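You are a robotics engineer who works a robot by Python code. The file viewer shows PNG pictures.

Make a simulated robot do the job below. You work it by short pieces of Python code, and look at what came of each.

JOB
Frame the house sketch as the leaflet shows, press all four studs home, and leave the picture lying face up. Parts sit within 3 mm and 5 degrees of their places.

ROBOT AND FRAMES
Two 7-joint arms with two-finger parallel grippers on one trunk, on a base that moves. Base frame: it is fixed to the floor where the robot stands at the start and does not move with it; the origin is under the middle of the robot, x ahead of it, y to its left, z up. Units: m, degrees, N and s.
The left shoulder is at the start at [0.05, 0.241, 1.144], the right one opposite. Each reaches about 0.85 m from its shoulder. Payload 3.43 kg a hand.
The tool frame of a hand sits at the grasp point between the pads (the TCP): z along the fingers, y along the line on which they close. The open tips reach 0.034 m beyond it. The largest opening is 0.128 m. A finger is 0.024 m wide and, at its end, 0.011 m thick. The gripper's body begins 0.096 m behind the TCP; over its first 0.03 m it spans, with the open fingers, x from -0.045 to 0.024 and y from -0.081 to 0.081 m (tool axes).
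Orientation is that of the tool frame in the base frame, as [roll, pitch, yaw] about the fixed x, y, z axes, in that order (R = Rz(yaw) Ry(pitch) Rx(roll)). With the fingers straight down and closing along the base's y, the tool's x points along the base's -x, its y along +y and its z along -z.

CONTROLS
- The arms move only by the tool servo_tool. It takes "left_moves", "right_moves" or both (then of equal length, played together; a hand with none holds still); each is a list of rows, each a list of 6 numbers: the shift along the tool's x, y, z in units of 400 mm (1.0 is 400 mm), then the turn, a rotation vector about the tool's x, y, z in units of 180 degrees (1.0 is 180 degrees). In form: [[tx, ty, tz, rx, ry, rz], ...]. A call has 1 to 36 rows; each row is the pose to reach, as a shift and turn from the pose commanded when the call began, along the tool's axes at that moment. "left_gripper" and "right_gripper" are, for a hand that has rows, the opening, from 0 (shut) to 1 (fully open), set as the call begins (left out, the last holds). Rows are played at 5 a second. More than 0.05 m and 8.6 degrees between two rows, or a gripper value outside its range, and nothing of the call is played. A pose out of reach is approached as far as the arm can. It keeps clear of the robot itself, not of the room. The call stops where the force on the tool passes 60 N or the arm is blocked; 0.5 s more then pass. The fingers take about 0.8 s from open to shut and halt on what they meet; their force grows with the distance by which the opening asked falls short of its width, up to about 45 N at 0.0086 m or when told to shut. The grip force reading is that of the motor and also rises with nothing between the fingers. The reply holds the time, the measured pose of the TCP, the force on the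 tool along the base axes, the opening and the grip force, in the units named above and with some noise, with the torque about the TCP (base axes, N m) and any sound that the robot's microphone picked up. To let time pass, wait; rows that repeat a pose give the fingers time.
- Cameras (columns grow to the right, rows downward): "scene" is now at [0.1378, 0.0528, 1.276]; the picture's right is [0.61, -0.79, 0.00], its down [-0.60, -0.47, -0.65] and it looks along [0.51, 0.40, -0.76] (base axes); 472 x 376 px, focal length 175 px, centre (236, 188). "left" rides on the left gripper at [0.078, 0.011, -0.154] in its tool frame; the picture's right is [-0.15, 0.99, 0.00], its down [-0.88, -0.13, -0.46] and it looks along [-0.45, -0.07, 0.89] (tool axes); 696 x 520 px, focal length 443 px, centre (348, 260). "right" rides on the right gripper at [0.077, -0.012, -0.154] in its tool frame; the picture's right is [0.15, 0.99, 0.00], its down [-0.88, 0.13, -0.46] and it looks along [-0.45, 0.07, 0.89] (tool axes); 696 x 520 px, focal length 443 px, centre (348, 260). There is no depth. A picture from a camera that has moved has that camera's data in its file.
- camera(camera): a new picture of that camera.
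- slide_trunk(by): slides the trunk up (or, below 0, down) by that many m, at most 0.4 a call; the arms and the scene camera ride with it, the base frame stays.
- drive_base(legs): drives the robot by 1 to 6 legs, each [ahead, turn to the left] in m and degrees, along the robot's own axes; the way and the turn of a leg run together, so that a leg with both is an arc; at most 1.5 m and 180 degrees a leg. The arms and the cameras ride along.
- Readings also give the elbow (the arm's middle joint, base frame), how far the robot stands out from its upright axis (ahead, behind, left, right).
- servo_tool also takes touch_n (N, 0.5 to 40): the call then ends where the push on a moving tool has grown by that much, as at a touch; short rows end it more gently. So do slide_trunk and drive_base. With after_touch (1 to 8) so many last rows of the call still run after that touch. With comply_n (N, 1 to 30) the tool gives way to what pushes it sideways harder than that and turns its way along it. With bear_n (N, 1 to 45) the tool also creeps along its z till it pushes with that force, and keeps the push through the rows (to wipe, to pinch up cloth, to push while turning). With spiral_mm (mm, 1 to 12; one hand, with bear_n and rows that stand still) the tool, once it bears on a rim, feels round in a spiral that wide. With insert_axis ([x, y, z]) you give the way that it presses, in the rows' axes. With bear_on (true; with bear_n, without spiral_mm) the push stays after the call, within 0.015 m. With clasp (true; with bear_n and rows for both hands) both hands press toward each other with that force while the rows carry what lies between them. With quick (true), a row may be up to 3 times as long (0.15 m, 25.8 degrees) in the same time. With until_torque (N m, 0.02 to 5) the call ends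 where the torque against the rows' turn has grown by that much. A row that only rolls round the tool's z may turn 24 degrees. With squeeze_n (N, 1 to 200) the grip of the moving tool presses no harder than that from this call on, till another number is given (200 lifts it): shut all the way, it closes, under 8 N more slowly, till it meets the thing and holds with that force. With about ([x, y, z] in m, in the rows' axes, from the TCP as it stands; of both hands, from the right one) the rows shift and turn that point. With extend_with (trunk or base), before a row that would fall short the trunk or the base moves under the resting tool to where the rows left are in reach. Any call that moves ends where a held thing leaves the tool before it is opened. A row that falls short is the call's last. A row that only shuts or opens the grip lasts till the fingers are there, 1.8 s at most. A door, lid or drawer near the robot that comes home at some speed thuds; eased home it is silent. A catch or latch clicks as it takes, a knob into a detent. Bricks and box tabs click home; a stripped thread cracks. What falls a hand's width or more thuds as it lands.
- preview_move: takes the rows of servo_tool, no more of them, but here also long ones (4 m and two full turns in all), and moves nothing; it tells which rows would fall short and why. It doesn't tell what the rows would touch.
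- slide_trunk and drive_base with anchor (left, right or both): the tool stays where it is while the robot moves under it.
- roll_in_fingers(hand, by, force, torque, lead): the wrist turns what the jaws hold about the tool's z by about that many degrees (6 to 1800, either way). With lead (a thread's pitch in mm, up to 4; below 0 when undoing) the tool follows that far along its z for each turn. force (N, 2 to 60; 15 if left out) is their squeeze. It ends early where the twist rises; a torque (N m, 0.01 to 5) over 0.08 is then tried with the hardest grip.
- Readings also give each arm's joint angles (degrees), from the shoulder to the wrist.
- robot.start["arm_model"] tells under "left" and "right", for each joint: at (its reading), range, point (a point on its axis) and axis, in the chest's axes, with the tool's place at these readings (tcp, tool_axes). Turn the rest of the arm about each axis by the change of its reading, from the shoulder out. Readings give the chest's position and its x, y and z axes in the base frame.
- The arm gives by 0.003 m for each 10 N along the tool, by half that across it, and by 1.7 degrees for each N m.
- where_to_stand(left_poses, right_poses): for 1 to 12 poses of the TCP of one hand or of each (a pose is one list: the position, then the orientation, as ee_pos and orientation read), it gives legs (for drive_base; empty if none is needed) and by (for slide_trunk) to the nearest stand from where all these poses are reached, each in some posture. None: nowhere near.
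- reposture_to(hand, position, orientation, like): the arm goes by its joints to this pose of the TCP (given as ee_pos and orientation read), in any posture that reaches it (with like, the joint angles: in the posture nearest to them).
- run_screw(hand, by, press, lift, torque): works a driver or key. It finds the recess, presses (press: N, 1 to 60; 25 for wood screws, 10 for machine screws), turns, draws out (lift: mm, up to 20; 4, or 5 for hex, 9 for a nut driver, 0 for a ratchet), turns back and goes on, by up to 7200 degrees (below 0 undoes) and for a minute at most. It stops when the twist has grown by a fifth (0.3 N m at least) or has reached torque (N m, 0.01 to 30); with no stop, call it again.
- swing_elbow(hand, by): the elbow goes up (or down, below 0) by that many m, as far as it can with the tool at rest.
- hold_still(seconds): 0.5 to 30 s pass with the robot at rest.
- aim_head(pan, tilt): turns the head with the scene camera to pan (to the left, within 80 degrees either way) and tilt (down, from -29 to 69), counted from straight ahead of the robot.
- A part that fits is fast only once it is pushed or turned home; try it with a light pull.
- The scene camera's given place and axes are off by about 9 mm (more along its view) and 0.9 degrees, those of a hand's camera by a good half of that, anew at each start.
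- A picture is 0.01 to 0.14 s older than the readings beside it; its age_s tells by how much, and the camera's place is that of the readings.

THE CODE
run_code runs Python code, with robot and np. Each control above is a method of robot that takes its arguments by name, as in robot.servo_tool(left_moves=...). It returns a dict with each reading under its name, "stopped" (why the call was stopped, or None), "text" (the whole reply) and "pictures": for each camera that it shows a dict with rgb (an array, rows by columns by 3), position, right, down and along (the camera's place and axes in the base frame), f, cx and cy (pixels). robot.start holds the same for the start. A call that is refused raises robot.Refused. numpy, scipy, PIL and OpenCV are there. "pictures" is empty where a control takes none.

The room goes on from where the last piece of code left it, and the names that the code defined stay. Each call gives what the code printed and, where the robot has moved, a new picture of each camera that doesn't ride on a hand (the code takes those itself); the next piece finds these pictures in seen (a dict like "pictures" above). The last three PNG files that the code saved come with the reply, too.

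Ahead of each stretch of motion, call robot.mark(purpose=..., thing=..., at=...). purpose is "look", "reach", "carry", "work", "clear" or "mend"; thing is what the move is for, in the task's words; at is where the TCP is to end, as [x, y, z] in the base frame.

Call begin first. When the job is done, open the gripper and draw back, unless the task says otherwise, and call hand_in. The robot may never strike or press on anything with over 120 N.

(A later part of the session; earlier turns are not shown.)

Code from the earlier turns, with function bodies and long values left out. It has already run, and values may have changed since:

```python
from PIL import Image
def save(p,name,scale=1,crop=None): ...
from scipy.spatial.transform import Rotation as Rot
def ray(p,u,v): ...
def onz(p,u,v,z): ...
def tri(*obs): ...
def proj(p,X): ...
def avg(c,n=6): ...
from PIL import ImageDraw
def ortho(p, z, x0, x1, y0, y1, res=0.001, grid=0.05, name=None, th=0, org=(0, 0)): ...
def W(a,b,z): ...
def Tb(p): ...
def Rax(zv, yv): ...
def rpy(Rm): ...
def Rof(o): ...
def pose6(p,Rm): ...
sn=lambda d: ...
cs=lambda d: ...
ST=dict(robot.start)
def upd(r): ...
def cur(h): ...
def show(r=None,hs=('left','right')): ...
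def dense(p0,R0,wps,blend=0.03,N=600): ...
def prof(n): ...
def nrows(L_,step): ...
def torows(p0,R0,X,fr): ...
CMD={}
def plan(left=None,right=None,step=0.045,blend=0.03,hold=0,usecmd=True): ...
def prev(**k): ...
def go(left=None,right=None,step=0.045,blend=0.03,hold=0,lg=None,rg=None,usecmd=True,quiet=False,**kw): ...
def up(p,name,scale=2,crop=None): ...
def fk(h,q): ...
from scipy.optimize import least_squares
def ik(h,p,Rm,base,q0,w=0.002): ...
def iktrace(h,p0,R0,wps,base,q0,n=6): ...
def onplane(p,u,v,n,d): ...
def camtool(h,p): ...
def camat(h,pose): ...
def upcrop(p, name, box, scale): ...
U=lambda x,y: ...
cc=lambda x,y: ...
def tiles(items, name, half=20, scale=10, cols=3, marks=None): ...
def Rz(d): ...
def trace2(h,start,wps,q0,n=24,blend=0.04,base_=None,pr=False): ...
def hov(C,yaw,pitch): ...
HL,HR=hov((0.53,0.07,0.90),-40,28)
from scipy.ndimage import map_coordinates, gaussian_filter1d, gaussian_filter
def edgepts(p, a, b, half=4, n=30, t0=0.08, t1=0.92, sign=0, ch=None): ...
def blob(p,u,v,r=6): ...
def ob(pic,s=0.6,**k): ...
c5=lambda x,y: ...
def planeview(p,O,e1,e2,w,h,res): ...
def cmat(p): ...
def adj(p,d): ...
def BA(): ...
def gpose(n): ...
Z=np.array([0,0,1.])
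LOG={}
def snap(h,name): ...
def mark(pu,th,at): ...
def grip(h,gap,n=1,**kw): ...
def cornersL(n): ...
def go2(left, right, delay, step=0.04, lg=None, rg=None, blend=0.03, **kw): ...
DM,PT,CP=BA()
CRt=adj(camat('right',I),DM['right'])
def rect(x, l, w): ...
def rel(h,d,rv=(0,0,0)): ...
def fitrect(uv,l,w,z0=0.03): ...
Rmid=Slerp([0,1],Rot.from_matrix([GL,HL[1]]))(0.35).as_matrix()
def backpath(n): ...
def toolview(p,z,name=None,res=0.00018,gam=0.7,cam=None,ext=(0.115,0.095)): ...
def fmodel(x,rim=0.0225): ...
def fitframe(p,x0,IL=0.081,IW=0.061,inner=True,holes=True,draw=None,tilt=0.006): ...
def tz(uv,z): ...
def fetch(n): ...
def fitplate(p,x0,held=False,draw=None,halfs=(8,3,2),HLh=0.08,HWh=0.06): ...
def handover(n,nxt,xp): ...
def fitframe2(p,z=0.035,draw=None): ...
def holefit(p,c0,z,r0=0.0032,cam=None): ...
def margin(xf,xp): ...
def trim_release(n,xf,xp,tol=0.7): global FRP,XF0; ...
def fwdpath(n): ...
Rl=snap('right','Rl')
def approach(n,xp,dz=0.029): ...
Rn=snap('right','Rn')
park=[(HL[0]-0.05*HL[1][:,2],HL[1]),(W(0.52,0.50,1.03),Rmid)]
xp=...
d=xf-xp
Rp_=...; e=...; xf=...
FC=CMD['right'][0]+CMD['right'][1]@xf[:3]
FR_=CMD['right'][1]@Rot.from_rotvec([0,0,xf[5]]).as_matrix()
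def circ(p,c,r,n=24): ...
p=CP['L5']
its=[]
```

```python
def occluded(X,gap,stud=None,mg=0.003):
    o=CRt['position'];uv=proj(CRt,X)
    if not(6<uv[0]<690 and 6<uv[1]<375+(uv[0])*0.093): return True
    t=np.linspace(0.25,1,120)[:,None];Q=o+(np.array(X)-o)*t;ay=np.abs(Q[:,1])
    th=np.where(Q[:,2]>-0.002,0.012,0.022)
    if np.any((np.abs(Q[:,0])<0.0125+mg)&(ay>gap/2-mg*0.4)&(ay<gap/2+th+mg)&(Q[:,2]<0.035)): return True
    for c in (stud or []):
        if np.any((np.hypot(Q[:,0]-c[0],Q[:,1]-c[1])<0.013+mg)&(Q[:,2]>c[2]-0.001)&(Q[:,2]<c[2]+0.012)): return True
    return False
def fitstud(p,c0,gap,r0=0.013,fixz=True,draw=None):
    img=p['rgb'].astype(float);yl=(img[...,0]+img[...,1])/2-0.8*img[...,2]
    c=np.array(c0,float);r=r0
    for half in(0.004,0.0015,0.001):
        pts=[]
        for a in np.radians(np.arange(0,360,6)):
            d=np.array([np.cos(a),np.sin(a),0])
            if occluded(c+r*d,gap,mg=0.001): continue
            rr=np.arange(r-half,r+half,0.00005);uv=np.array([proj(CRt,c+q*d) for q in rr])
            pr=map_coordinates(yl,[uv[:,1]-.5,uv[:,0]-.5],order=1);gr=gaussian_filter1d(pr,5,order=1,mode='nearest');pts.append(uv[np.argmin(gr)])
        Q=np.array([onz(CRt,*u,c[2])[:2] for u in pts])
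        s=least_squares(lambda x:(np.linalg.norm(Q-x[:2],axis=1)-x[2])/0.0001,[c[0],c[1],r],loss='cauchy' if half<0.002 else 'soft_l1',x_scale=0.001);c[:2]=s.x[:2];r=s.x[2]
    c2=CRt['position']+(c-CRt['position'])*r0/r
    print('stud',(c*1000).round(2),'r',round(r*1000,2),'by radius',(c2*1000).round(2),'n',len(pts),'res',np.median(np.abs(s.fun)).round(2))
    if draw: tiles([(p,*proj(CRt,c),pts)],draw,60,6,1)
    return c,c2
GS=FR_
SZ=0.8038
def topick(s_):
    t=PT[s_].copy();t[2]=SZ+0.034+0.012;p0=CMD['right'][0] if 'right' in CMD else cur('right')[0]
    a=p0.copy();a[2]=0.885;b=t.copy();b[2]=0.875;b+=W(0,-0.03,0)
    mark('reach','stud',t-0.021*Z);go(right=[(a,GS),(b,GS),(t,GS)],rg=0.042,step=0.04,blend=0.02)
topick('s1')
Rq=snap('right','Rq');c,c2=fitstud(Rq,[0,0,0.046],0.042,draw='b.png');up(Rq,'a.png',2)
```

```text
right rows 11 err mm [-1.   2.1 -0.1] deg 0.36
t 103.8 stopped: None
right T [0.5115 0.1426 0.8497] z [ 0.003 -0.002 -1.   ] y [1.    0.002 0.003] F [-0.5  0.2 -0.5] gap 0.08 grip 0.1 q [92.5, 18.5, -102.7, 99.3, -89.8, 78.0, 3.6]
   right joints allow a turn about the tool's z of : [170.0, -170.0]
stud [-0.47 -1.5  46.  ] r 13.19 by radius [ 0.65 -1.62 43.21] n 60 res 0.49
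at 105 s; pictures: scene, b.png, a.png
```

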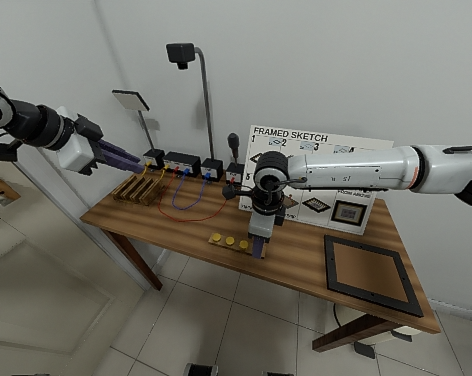

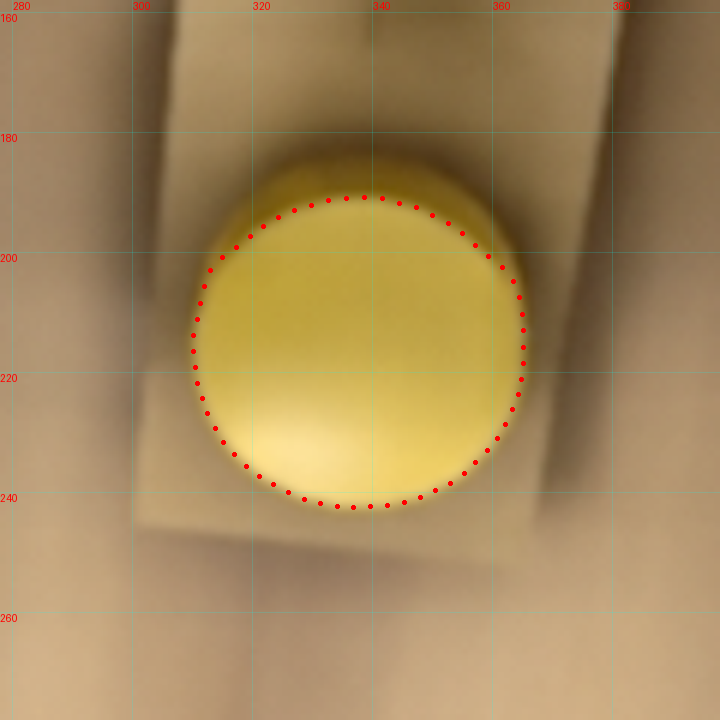

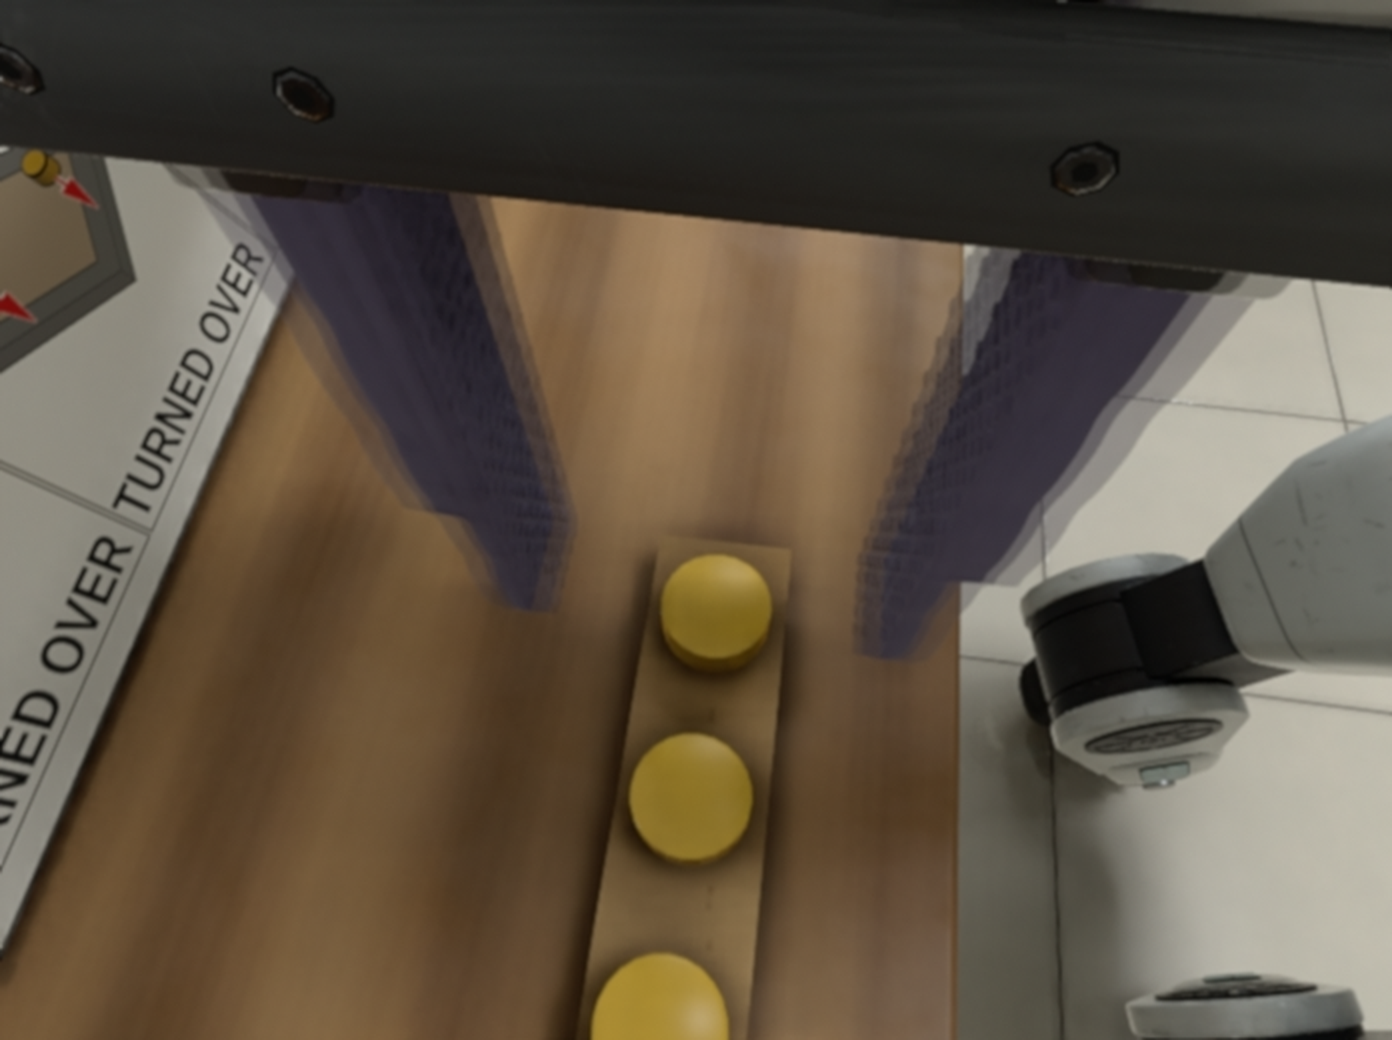

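```python
Rq=snap('right','Rq');c,c2=fitstud(Rq,[0,0,0.046],0.042);cb_,_=fitstud(Rq,[0.044,-0.002,0.046],0.042);print(np.linalg.norm(cb_-c))
tg=rel('right',[c[0],c[1],0.046-0.0262]);mark('reach','stud',tg[0])
go(right=[tg],step=0.012,rg=0.042,squeeze_n=200)
Rr=snap('right','Rr');c,c2=fitstud(Rr,[0,0,0.0262],0.042);cb_,_=fitstud(Rr,[0.044,-0.001,0.0262],0.042);print(np.linalg.norm(cb_-c))
if abs(c[1])<0.0015 and np.linalg.norm(ST['right_wrist_force'])<3:
    grip('right',0)
    Rs=snap('right','Rs');c,c2=fitstud(Rs,[c[0],0,0.0262],0.026,draw='b.png');upcrop(Rs,'a.png',(520,420,920,820),5)
```

```text
stud [-0.3  -1.58 46.  ] r 13.18 by radius [ 0.78 -1.69 43.3 ] n 60 res 0.55
stud [44.14 -2.14 46.  ] r 13.26 by radius [44.8  -2.29 42.2 ] n 60 res 0.51
0.04444701836162657
right rows 2 err mm [ 0.6 -1.1 -1. ] deg 0.36
t 106.0 stopped: None
right T [0.5115 0.1391 0.829 ] z [ 0.003 -0.002 -1.   ] y [1.    0.002 0.003] F [-0.2  0.2 -0.2] gap 0.042 grip 0.1 q [90.5, 18.6, -104.1, 99.3, -92.0, 76.3, 4.0]
   right joints allow a turn about the tool's z of : [170.0, -170.0]
stud [ 1.63  0.22 26.2 ] r 13.18 by radius [ 2.7   0.08 23.73] n 60 res 0.51
stud [46.11 -0.32 26.2 ] r 13.26 by radius [46.75 -0.51 22.72] n 60 res 0.45
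0.044490481572243126
t 107.0 stopped: None
right T [0.5114 0.1396 0.8291] z [ 0.003  0.    -1.   ] y [1.    0.002 0.003] F [0.  0.  0.4] gap 0.0243 grip 45.2 q [90.5, 18.5, -104.0, 99.3, -92.0, 76.3, 4.0]
   left_mean force : [0.27, 0.23, -0.04]
   right_mean force : [-0.22, -0.12, 0.28]
   right joints allow a turn about the tool's z of : [170.0, -170.0]
stud [ 1.61 -0.12 26.2 ] r 13.21 by radius [ 2.81 -0.27 23.43] n 48 res 0.95
at 107 s; pictures: scene, b.png, a.png
```

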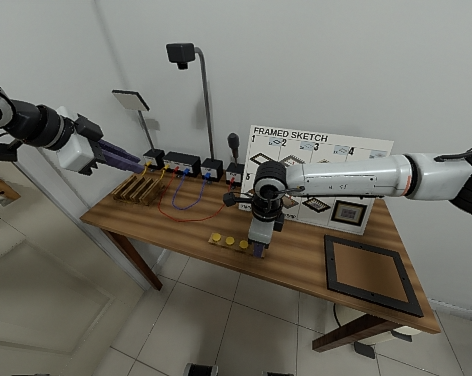

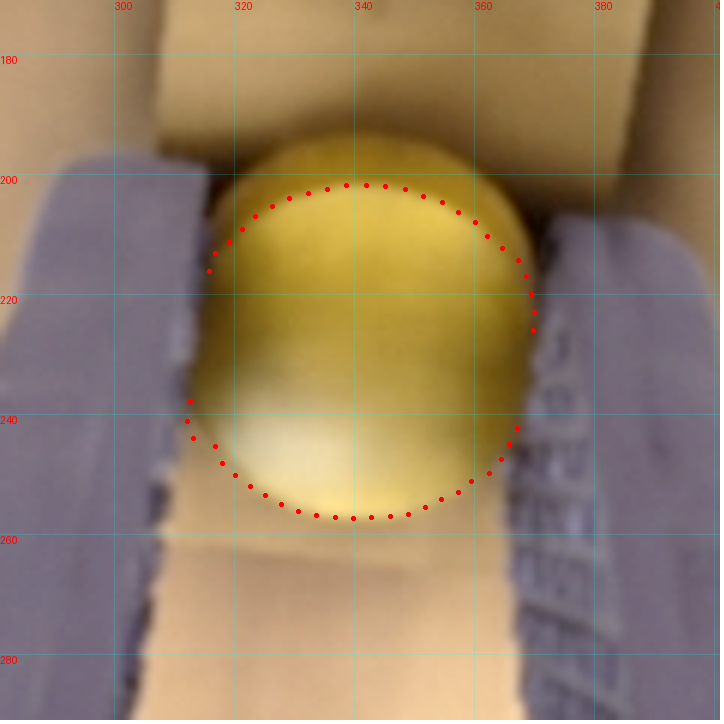

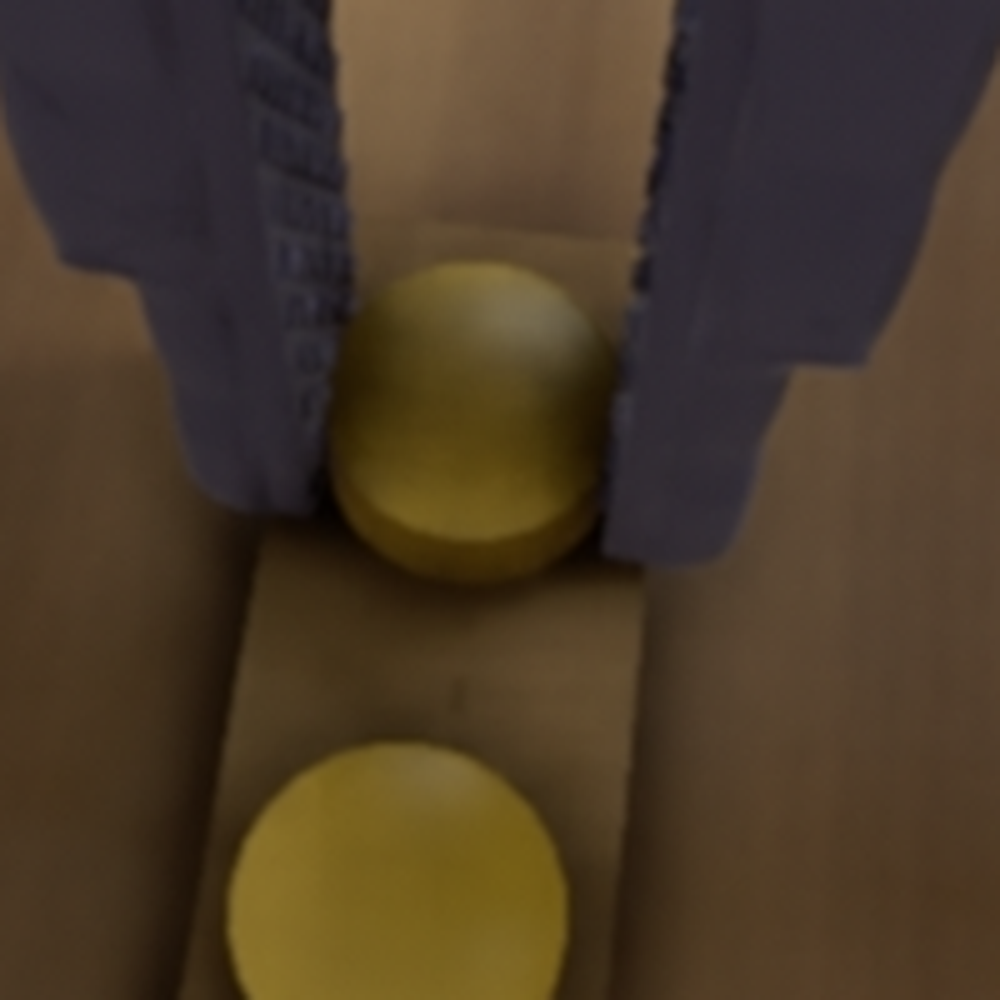

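```python
HO={'right':np.array([-0.0882,0,0]),'far':np.array([0,0.0682,0]),'left':np.array([0.0882,0,0]),'near':np.array([0,-0.0682,0])}
DONE=[]
def fitframe3(p,gap,stud=None,draw=None,halfs=(8,3,2),x0=None):
    t,Rm=CMD['right'] if 'right' in CMD else cur('right')
    x=np.concatenate([Rm.T@(FC-t),Rot.from_matrix(Rm.T@FR_).as_rotvec()]) if x0 is None else np.array(x0);OL,OW=0.081+0.0219,0.061+0.0219
    for half in halfs:
        m=fmodel(x);E=[];sts=([stud] if stud is not None else [])+[m(*HO[k][:2],-0.0115) for k in DONE]
        for ax in(0,1):
            for sg in(-1,1):
                d=sg*(OL,OW)[ax];lim=(OW,OL)[ax]-0.004
                for t_ in np.arange(-lim,lim,0.003):
                    X=[m(d,t_+k) if ax==0 else m(t_+k,d) for k in(-0.002,0,0.002)]
                    if occluded(X[1],gap,sts) or (ax==0 and sg==1 and X[1][0]<0.08) or (ax==1 and sg*(X[1][1]+0.01)<0.002): continue
                    e=edgepts(p,proj(CRt,X[0]),proj(CRt,X[2]),half,1,0.5,0.5)[0];E.append((ax,sg,e[0],e[1]))
        E_=np.array(E);D_=np.array([ray(CRt,u,v)[1] for u,v in E_[:,2:]]);ai=E_[:,0].astype(int)
        def f(x):
            Rm=Rot.from_rotvec(x[3:6]).as_matrix();o=Rm.T@(CRt['position']-x[:3]);d=D_@Rm;X=o-d*(o[2]/d[:,2:])
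            return np.concatenate([(X[np.arange(len(E)),ai]*E_[:,1]-np.array([OL,OW])[ai])/0.0002,[x[3]/0.0015,x[4]/0.0015]])
        s=least_squares(f,x,loss='soft_l1',x_scale=0.001);x=s.x
    print('frame',(x[:3]*1000).round(2),np.degrees(x[3:6]).round(2),'n',np.bincount((ai*2+(E_[:,1]>0)).astype(int),minlength=4),'med res',np.median(np.abs(s.fun)).round(2))
    if draw:
        im=Image.fromarray(p['rgb']).resize((1392,1040),Image.BICUBIC);d=ImageDraw.Draw(im)
        for e in E: d.ellipse([e[2]*2-1,e[3]*2-1,e[2]*2+1,e[3]*2+1],fill='red')
        for k in HO:
            u,v=proj(CRt,fmodel(x)(*HO[k]));d.ellipse([u*2-2,v*2-2,u*2+2,v*2+2],fill='cyan')
        im.rotate(180).save(draw)
    return x
xx=fitframe3(Rl,0.1196,x0=[0,0,0.075,0,0,0])
for k in HO:
    h_=fmodel(xx)(*HO[k]);print(k,h_*1000,holefit(Rl,h_[:2],h_[2])[0]*1000)
def tohole(k,c):
    t=FC+FR_@HO[k]-GS@[c[0],0,0.0485];p0=CMD['right'][0]
    mark('carry','stud',t-0.011*Z)
    go(right=[(p0+0.045*Z,GS),(t+0.025*Z,GS),(t,GS)],step=0.04,blend=0.015,hold=1)
    p=snap('right','hov'+k);c,_=fitstud(p,c,0.026);x=fitframe3(p,0.0245,c,draw='a.png');h_=fmodel(x)(*HO[k]);print('hole',h_*1000);return c,h_,p
c=np.array([0.0018,0,0.0257])
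c,h_,p=tohole('right',c)
```

```text
frame [ 1.19  1.76 72.08] [-0.02 -0.04 -0.15] n [53  0 39 48] med res 0.43
right [-87.0073   1.9917  72.0213] [-87.193   0.819]
far [ 1.3706 69.961  72.0663] [ 0.0206 67.7746]
left [89.3921  1.5308 72.1479] [86.8355  0.5142]
near [  1.0142 -66.4385  72.1029] [ -0.1443 -66.3765]
right rows 15 err mm [0.7 1.4 0. ] deg 0.36
t 110.3 stopped: None
right T [ 0.5485 -0.2457  0.8416] z [ 0.003 -0.002 -1.   ] y [1.    0.002 0.003] F [0.3 0.3 0.2] gap 0.0243 grip 45.2 q [94.9, 84.6, -107.1, 113.9, -94.7, 78.6, -47.3]
   right joints allow a turn about the tool's z of : [220.0, -120.0]
stud [ 3.72 -0.59 25.7 ] r 14.76 by radius [12.64 -1.7   4.62] n 40 res 1.99
frame [89.91  0.93 45.35] [0.78 1.31 0.24] n [17  0 29 37] med res 0.5
hole [ 1.7378  0.548  47.3562]
at 110 s; pictures: scene, a.png
```

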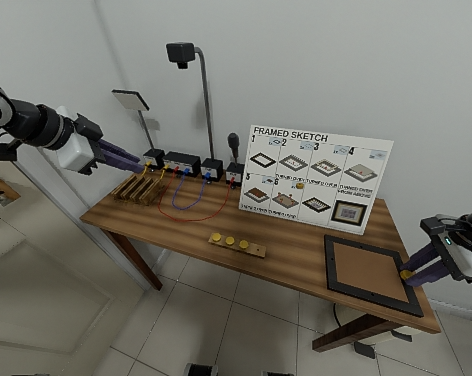

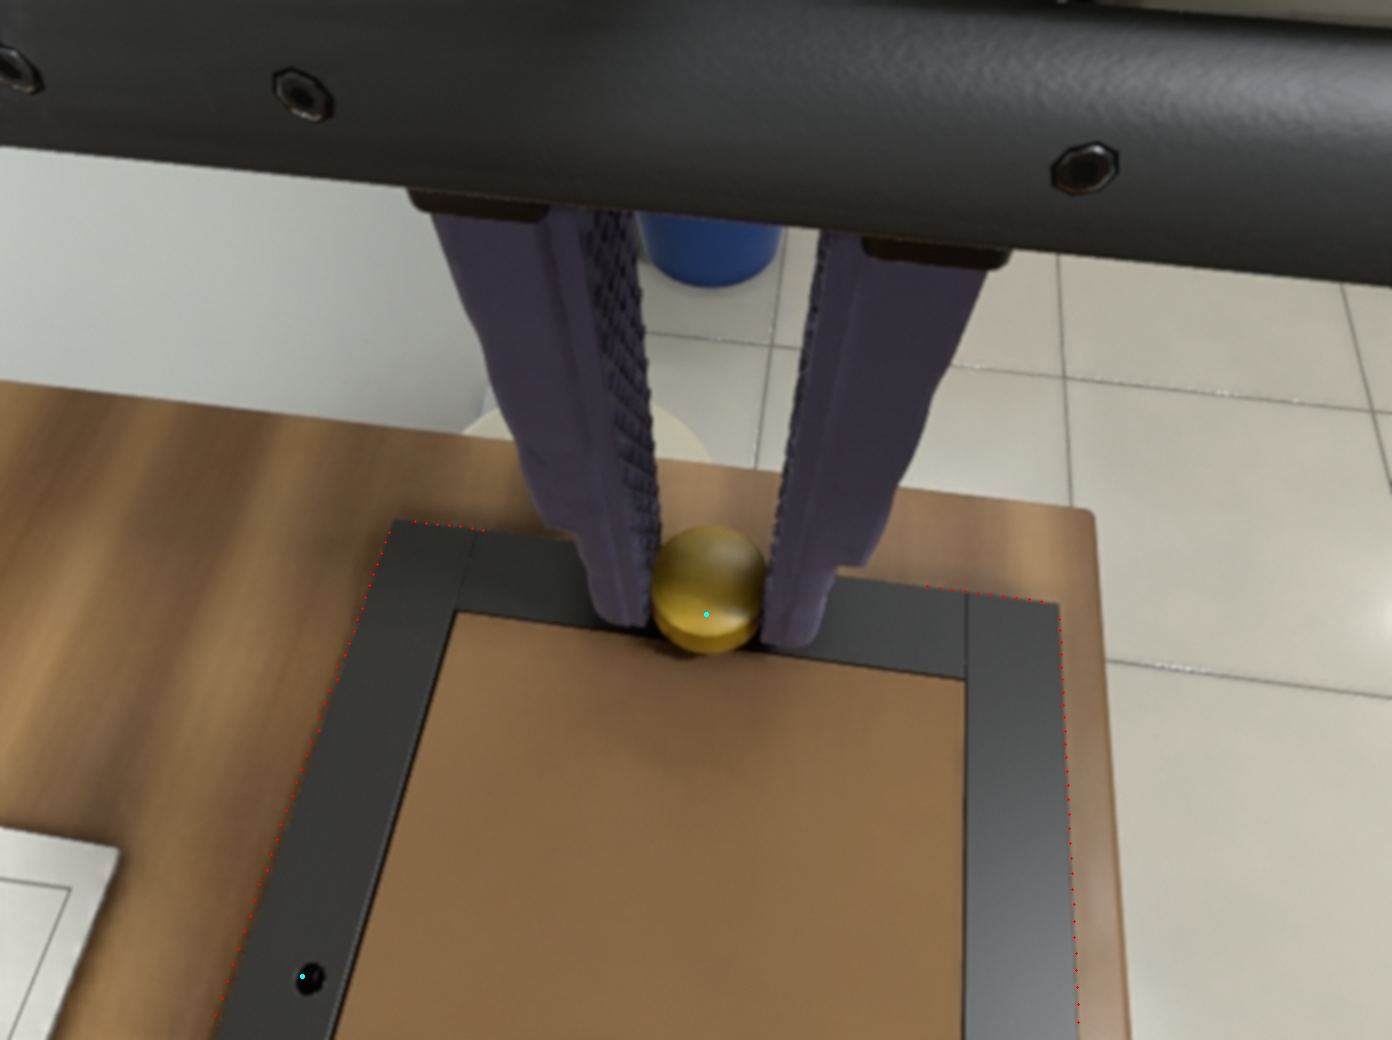

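```python
np.set_printoptions(linewidth=200)
for (x_,y_) in[(300,770),(360,600),(1068,800)]:
    u,v=U(x_,y_);a=p['rgb'][int(v)-0:int(v)+1,int(u)-10:int(u)+10].astype(float).mean(0);print(int(u)-10);print(a.T.round().astype(int))
u,v=U(450,526);print(p['rgb'][int(v)-8:int(v)+8,int(u)].T)
tiles([(p,*U(300,770)),(p,*U(310,978)),(p,*U(708,590))],'b.png',40,5,3)
```

```text
536
[[ 56  56  55  54  57  62  69  75  83  92  98 101 103 105 106 107 108 109 110 111]
 [ 54  55  55  54  54  54  55  55  60  66  72  74  75  77  79  80  80  82  83  83]
 [ 53  53  52  51  50  47  42  37  37  41  45  47  48  50  52  53  53  54  56  56]]
506
[[ 52  51  52  52  52  53  59  69  76  80  82  85  88  91  95  98  99 100 101 103]
 [ 51  51  51  51  51  50  52  56  60  60  62  63  66  69  72  74  74  75  76  77]
 [ 49  49  49  49  49  46  44  44  42  39  40  41  44  46  48  50  50  51  52  53]]
152
[[145 146 145 145 144 143 142 142 140 126 103  94  94  93  93  93  93  93  92  92]
 [121 122 121 121 121 121 121 121 120 111  94  91  94  94  94  94  94  94  93  93]
 [ 99 100  99 100  99  99  99  99 101  96  86  88  94  94  94  95  96  95  94  94]]
[[44 44 45 44 44 45 46 53 66 74 75 77 81 83 84 88]
 [44 44 45 44 44 45 45 48 56 59 57 59 62 64 65 68]
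 [41 42 42 42 42 42 40 41 44 43 39 39 41 43 43 46]]
at 110 s; pictures: b.png
```

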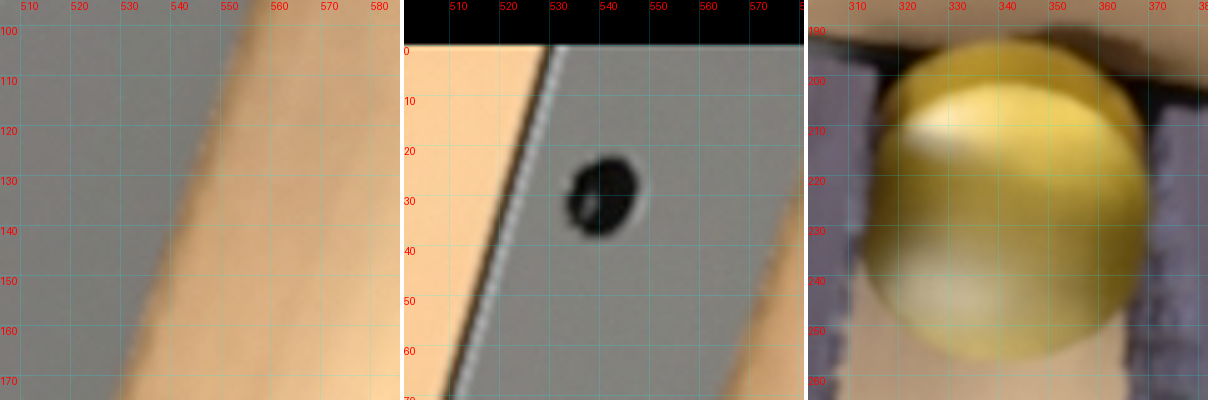

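```python
def fitframe3(p,gap,stud=None,draw=None,halfs=(8,3,2),x0=None,free=False,useh=True):
    t,Rm=CMD['right'] if 'right' in CMD else cur('right')
    x=np.concatenate([Rm.T@(FC-t),Rot.from_matrix(Rm.T@FR_).as_rotvec()]) if x0 is None else np.array(x0,float);x=np.append(x,[0,0])
    im_=p['rgb'].astype(float);pc_=dict(rgb=np.repeat((im_[...,0]-im_[...,2])[...,None],3,2))
    for it,half in enumerate(halfs):
        m=fmodel(x);E=[];H=[];sts=([stud] if stud is not None else [])+[m(*HO[k][:2],-0.0115) for k in DONE]
        for ax in(0,1):
            for sg in(-1,1):
                d=sg*OD[ax];lim=OD[1-ax]-0.004
                for t_ in np.arange(-lim,lim,0.003):
                    X=[m(d,t_+k) if ax==0 else m(t_+k,d) for k in(-0.002,0,0.002)]
                    if occluded(X[1],gap,sts) or (ax==1 and sg*(X[1][1]+0.01)<0.002): continue
                    dz=FT if (ax==0 and sg==1 and X[1][0]<0.078) else 0
                    e=edgepts(pc_,proj(CRt,X[0]+[0,0,dz]),proj(CRt,X[2]+[0,0,dz]),half,1,0.5,0.5)[0]
                    if dz==0: E.append((ax,sg,e[0],e[1]))
        if it>0 and useh:
            for k in HO:
                X=m(*HO[k]);u,v=proj(CRt,X)
                if k not in DONE and v>14 and not any(occluded(X+d,gap,sts) for d in([0.004,0,0],[-0.004,0,0],[0,0.004,0],[0,-0.004,0])):
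                    H.append((k,blob(p,u,v,int(0.0055*443/((X-CRt['position'])@CRt['along'])))))
        E_=np.array(E);D_=np.array([ray(CRt,u,v)[1] for u,v in E_[:,2:]]);ai=E_[:,0].astype(int)
        def f(x):
            Rm=Rot.from_rotvec(x[3:6]).as_matrix();o=Rm.T@(CRt['position']-x[:3]);d=D_@Rm;X=o-d*(o[2]/d[:,2:])
            return np.concatenate([(X[np.arange(len(E)),ai]*E_[:,1]-(OD+x[6:8])[ai])/0.0004,[x[3]/0.0015,x[4]/0.0015],x[6:8]/(0.002 if free else 1e-6)]+[(proj(CRt,x[:3]+Rm@HO[k])-uv)/0.25 for k,uv in H])
        s=least_squares(f,x,loss='soft_l1',f_scale=2,x_scale=0.001);x=s.x
    print('frame',(x[:3]*1000).round(2),np.degrees(x[3:6]).round(2),(x[6:]*1000).round(2),'n',np.bincount((ai*2+(E_[:,1]>0)).astype(int),minlength=4),'med res',np.median(np.abs(s.fun)).round(2),[k for k,_ in H],s.fun[len(E)+4:].round(1))
    if draw:
        im=Image.fromarray(p['rgb']).resize((1392,1040),Image.BICUBIC);d=ImageDraw.Draw(im)
        for e in E: d.ellipse([e[2]*2-1,e[3]*2-1,e[2]*2+1,e[3]*2+1],fill='red')
        for k in HO:
            u,v=proj(CRt,fmodel(x)(*HO[k]));d.ellipse([u*2-2,v*2-2,u*2+2,v*2+2],fill='cyan')
        im.rotate(180).save(draw)
    return x[:6]
OD=np.array([0.1029,0.0829])
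xx=fitframe3(Rl,0.1196,x0=[0,0,0.075,0,0,0],free=True)
xx=fitframe3(Rp_,0.128,x0=[0,0,0.0357,0,0,0],free=False)
x=fitframe3(p,0.0245,np.array([0.0018,0,0.0257]),draw='a.png');h_=fmodel(x)(*HO['right']);print(h_*1000)
```

```text
frame [-1.59  1.06 75.85] [-0.01 -0.05 -0.1 ] [0.18 0.29] n [53  0 39 49] med res 0.12 ['right', 'far'] [ 1.5 -0.8  0.8  1.1]
frame [-0.9   0.48 35.86] [-0.1  -0.13 -0.04] [-0.  0.] n [53  0 38 48] med res 0.15 ['right'] [1.1 0. ]
frame [89.86 -0.06 47.71] [-0.03  0.   -0.12] [0. 0.] n [17  0 29 37] med res 0.15 ['far'] [1.5 0.5]
[ 1.6577  0.1133 47.7138]
at 110 s; pictures: a.png
```

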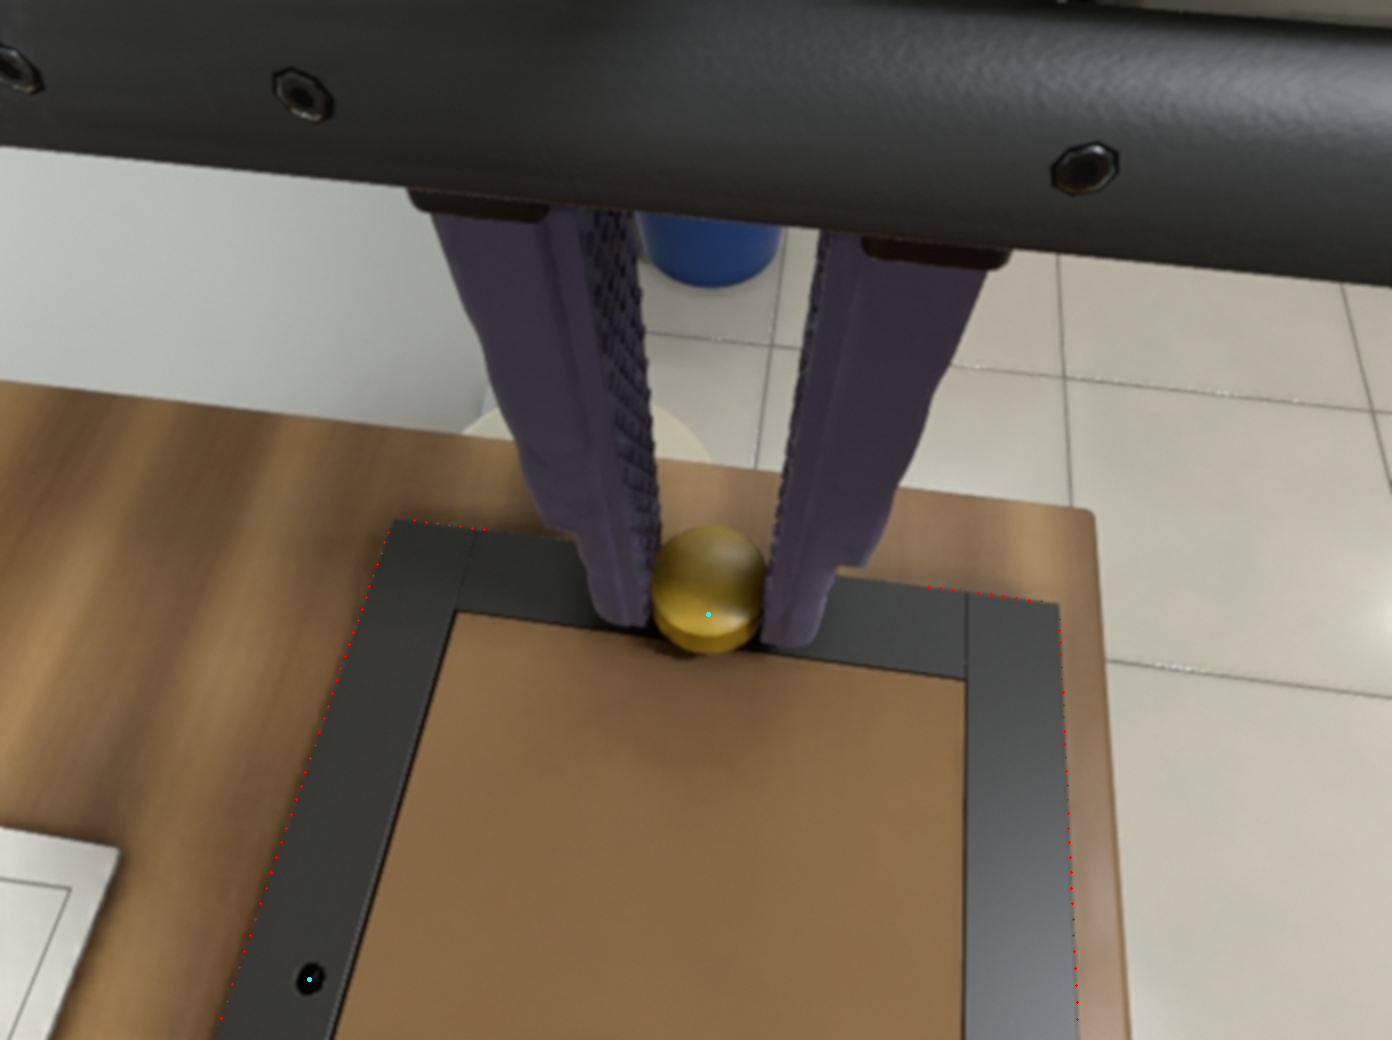

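```python
FT=0.013
c=np.array([0.0018,0,0.0257])
HOV=CMD['right']
tg=rel('right',[0,0,0.0125]);mark('work','stud',tg[0])
r=go(right=[tg],step=0.003,touch_n=5)
p=snap('right','i1');x=fitframe3(p,0.0245,c);h_=fmodel(x)(*HO['right']);print(h_*1000);upcrop(p,'a.png',(520,420,920,820),5)
```

```text
right rows 6 err mm [2.2 1.2 1.1] deg 0.32
t 112.0 stopped: None
right T [ 0.55   -0.2459  0.8302] z [ 0.003  0.    -1.   ] y [1.    0.002 0.003] F [-0.4  1.2  1.9] gap 0.0243 grip 45.1 q [93.5, 84.3, -107.7, 113.2, -95.5, 76.6, -47.4]
   right joints allow a turn about the tool's z of : [220.0, -120.0]
   heard : snap
frame [90.13 -0.31 36.65] [-0.05 -0.03 -0.13] [0. 0.] n [17  0 29 37] med res 0.13 ['far'] [1.6 0.7]
[ 1.9301 -0.1063 36.6144]
at 112 s; pictures: scene, a.png
```

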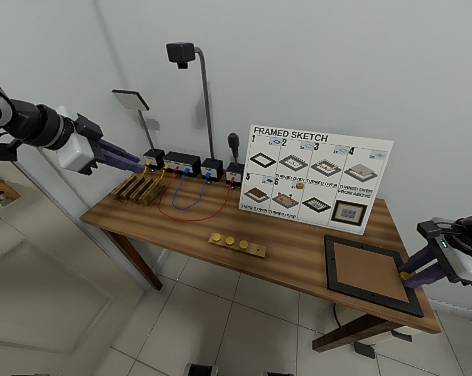

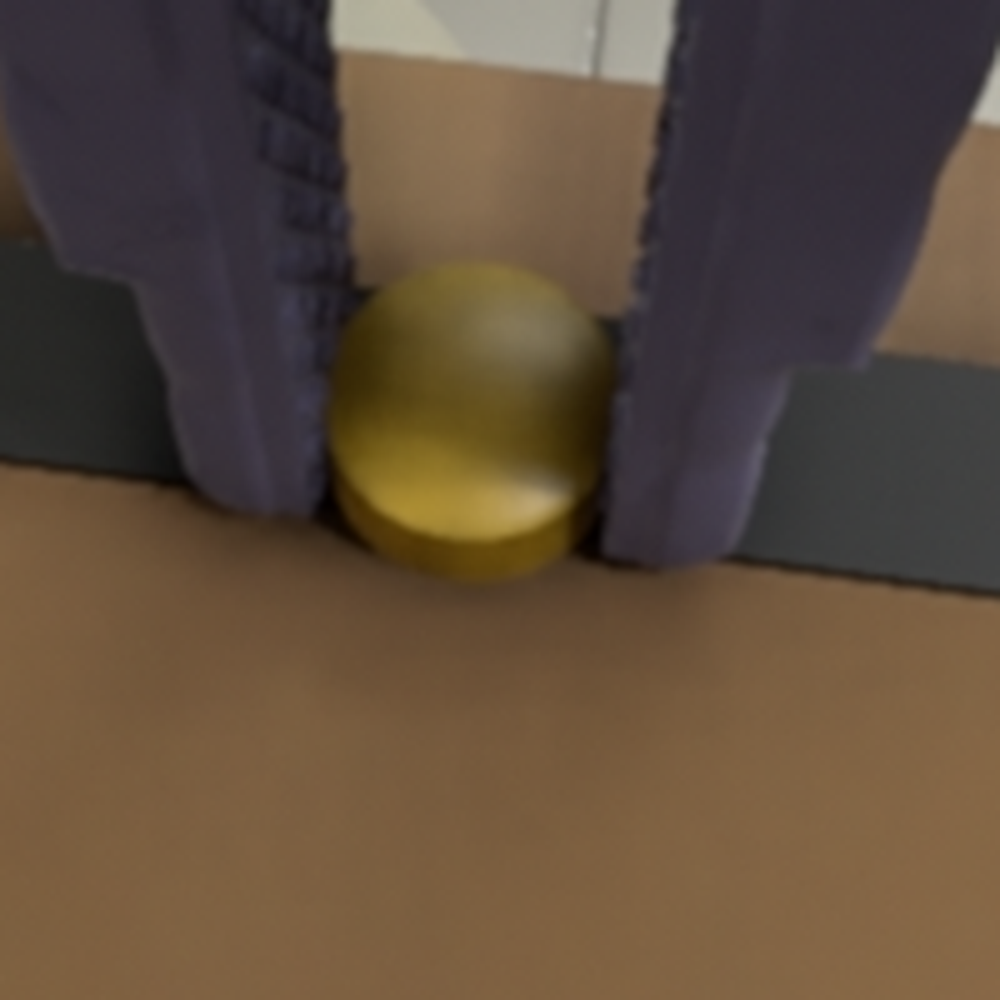

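```python
SEAT=(CMD['right'][0]+0.0008*Z,GS)
r=go(right=[(SEAT[0]-0.006*Z,GS)],step=0.003,hold=1)
p=snap('right','i2');x=fitframe3(p,0.0245,c,x0=x);print(fmodel(x)(*HO['right'])*1000)
r=go(right=[(SEAT[0]+0.003*Z,GS)],step=0.005,hold=1)
p=snap('right','i3');x=fitframe3(p,0.0245,c,x0=x);print(fmodel(x)(*HO['right'])*1000);upcrop(p,'a.png',(520,420,920,820),5)
```

```text
right rows 3 err mm [2.2 1.2 6.3] deg 0.39
t 112.9 stopped: None
right T [ 0.55   -0.2459  0.8302] z [ 0.005  0.    -1.   ] y [1.    0.002 0.005] F [-2.9  0.  15.2] gap 0.0243 grip 45.0 q [94.1, 84.0, -109.0, 112.9, -95.6, 75.9, -47.5]
   right joints allow a turn about the tool's z of : [220.0, -120.0]
frame [90.07 -0.29 36.52] [-0.04 -0.01 -0.1 ] [0. 0.] n [17  0 29 37] med res 0.12 ['far'] [1.8 0.5]
[ 1.871  -0.1253 36.4984]
right rows 2 err mm [ 2.2  0.9 -2.7] deg 0.42
t 113.3 stopped: None
right T [ 0.55   -0.2462  0.8302] z [ 0.002  0.009 -1.   ] y [1.    0.007 0.002] F [1.4 2.5 7.7] gap 0.0243 grip 45.2 q [94.1, 84.4, -108.9, 112.9, -95.2, 75.9, -48.2]
   right joints allow a turn about the tool's z of : [220.0, -120.0]
frame [89.98  0.17 36.84] [-0.09 -0.09  0.13] [0. 0.] n [17  0 29 37] med res 0.15 ['far'] [2.3 0.9]
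[ 1.779  -0.0349 36.6929]
at 113 s; pictures: scene, a.png
```

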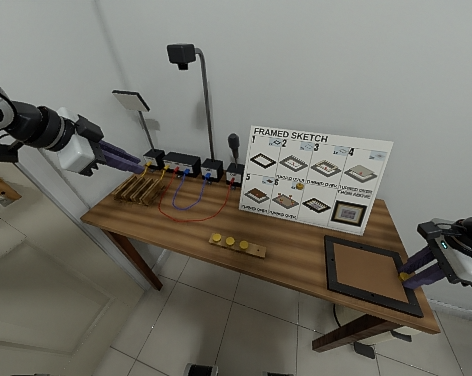

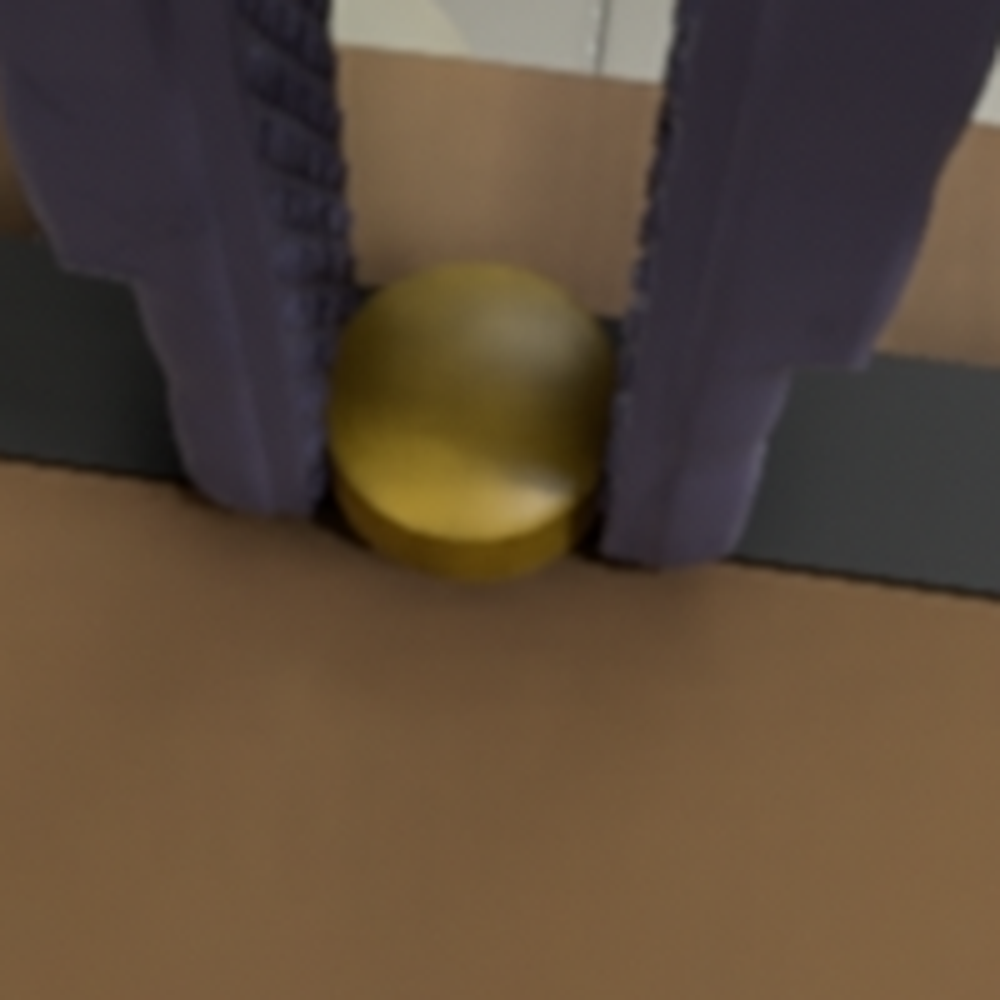

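```python
p=snap('right','i4');x=fitframe3(p,0.0245,c,x0=x);print(fmodel(x)(*HO['right'])*1000)
for k in('i1','i2','i3','i4'): print(k,LOG[k]['p']['position'])
tiles([(LOG[k]['p'],*U(1075,550)) for k in('i2','i4')],'a.png',50,6,2)
```

```text
frame [89.98  0.17 36.83] [-0.09 -0.09  0.13] [0. 0.] n [17  0 29 37] med res 0.14 ['far'] [2.4 0.9]
[ 1.7756 -0.0234 36.6958]
i1 [0.5634 0.0089 0.9841]
i2 [0.5632 0.009  0.9839]
i3 [0.5631 0.0081 0.9836]
i4 [0.5631 0.0081 0.9836]
at 113 s; pictures: a.png
```

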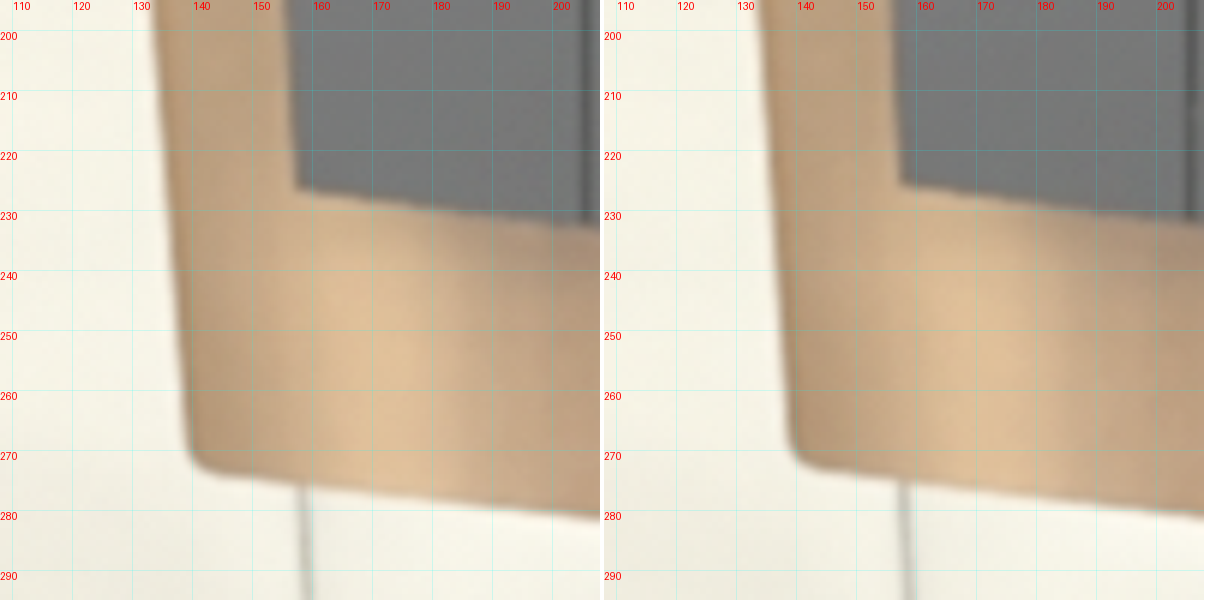

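```python
r=upd(robot.hold_still(seconds=0.6));show(r,['right'])
p=snap('right','i4');x=fitframe3(p,0.0245,c,x0=x);print(fmodel(x)(*HO['right'])*1000)
print(LOG['i4']['p']['position'])
tiles([(LOG[k]['p'],*U(1075,550)) for k in('i2','i4')],'a.png',50,6,2)
```

```text
t 113.9 stopped: None
right T [ 0.548  -0.2487  0.8303] z [ 0.003  0.005 -1.   ] y [1.    0.005 0.003] F [1.6 2.4 5.7] gap 0.0243 grip 45.2 q [94.1, 84.5, -108.9, 113.1, -95.4, 75.9, -48.0]
   left_mean force : [-0.02, 0.17, 0.06]
   right_mean force : [1.17, 3.5, 6.43]
frame [89.97 -0.13 36.78] [-0.07 -0.07 -0.03] [0. 0.] n [17  0 29 37] med res 0.16 ['far'] [2.3 0.9]
[ 1.7749 -0.0778 36.6686]
[0.5613 0.0078 0.983 ]
at 114 s; pictures: scene, a.png
```

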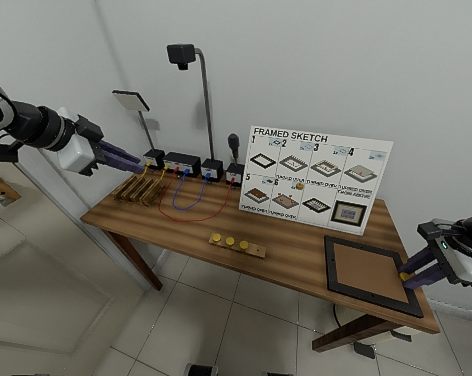

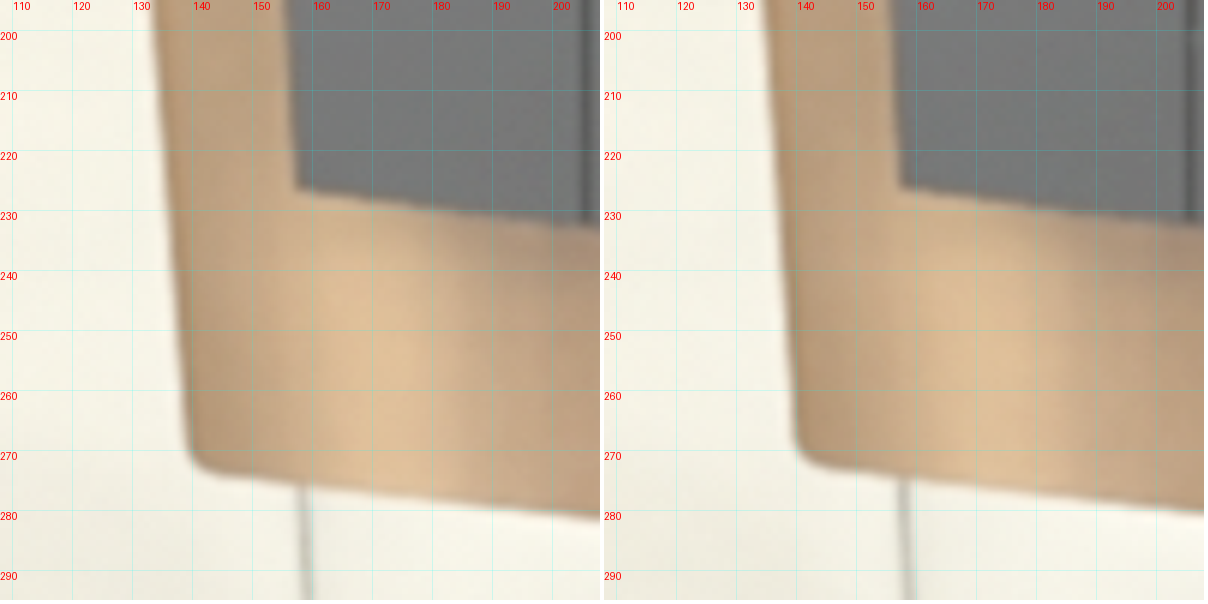

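```python
Rme=Rax([0.005,0,-1],[1,0.002,0.005])
CMD['right']=(SEAT[0]+W(-0.0022,-0.0012,-0.0033),GS@Rme.T@GS)
def go(left=None,right=None,step=0.045,blend=0.03,hold=0,lg=None,rg=None,quiet=False,**kw):
    a=plan(left,right,step,blend,hold,True)
    if lg is not None: a['left_gripper']=float(np.clip(lg/0.128,0,1))
    if rg is not None: a['right_gripper']=float(np.clip(rg/0.128,0,1))
    r=upd(robot.servo_tool(**a,**kw));hs=[]
    for h,w in(('left',left),('right',right)):
        if w is None: continue
        hs.append(h);p,Rm=cur(h);ea=np.degrees(Rot.from_matrix(Rm.T@w[-1][1]).magnitude())
        if r['stopped'] is None and not any(k in kw for k in('bear_n','comply_n')) and 'out of reach' not in r['text']: CMD[h]=(np.array(w[-1][0],float),w[-1][1])
        else: CMD.pop(h,None);print('CMD lost')
        if not quiet: print(h,'rows',len(a[h+'_moves']),'err mm',(Tb(p-w[-1][0])*1000).round(1),'deg',round(ea,2))
    if not quiet: show(r,hs)
    return r
r=go(right=[(SEAT[0]+W(-0.0008,-0.0004,0.003),GS)],step=0.005,hold=1)
p=snap('right','i4');x=fitframe3(p,0.0245,c,x0=x);print(fmodel(x)(*HO['right'])*1000)
print(LOG['i4']['p']['position'],ST['right_ft_torque'])
tiles([(LOG[k]['p'],*U(1075,550)) for k in('i2','i4')],'a.png',50,6,2)
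```

```text
right rows 3 err mm [ 1.4  0.5 -0.7] deg 0.26
t 114.8 stopped: None
right T [ 0.5484 -0.247   0.8322] z [ 0.002 -0.002 -1.   ] y [1.    0.003 0.002] F [-0.3  0.5 -2.1] gap 0.0243 grip 45.5 q [94.2, 84.4, -108.6, 113.2, -95.5, 76.6, -47.8]
   right joints allow a turn about the tool's z of : [220.0, -120.0]
frame [89.93 -0.3  36.88] [-0.08 -0.09 -0.16] [0. 0.] n [17  0 29 37] med res 0.16 ['far'] [2.9 0.9]
[ 1.7342 -0.0566 36.7481]
[0.5622 0.0088 0.985 ] [-0.19, -0.08, 0.03]
at 115 s; pictures: scene, a.png
```

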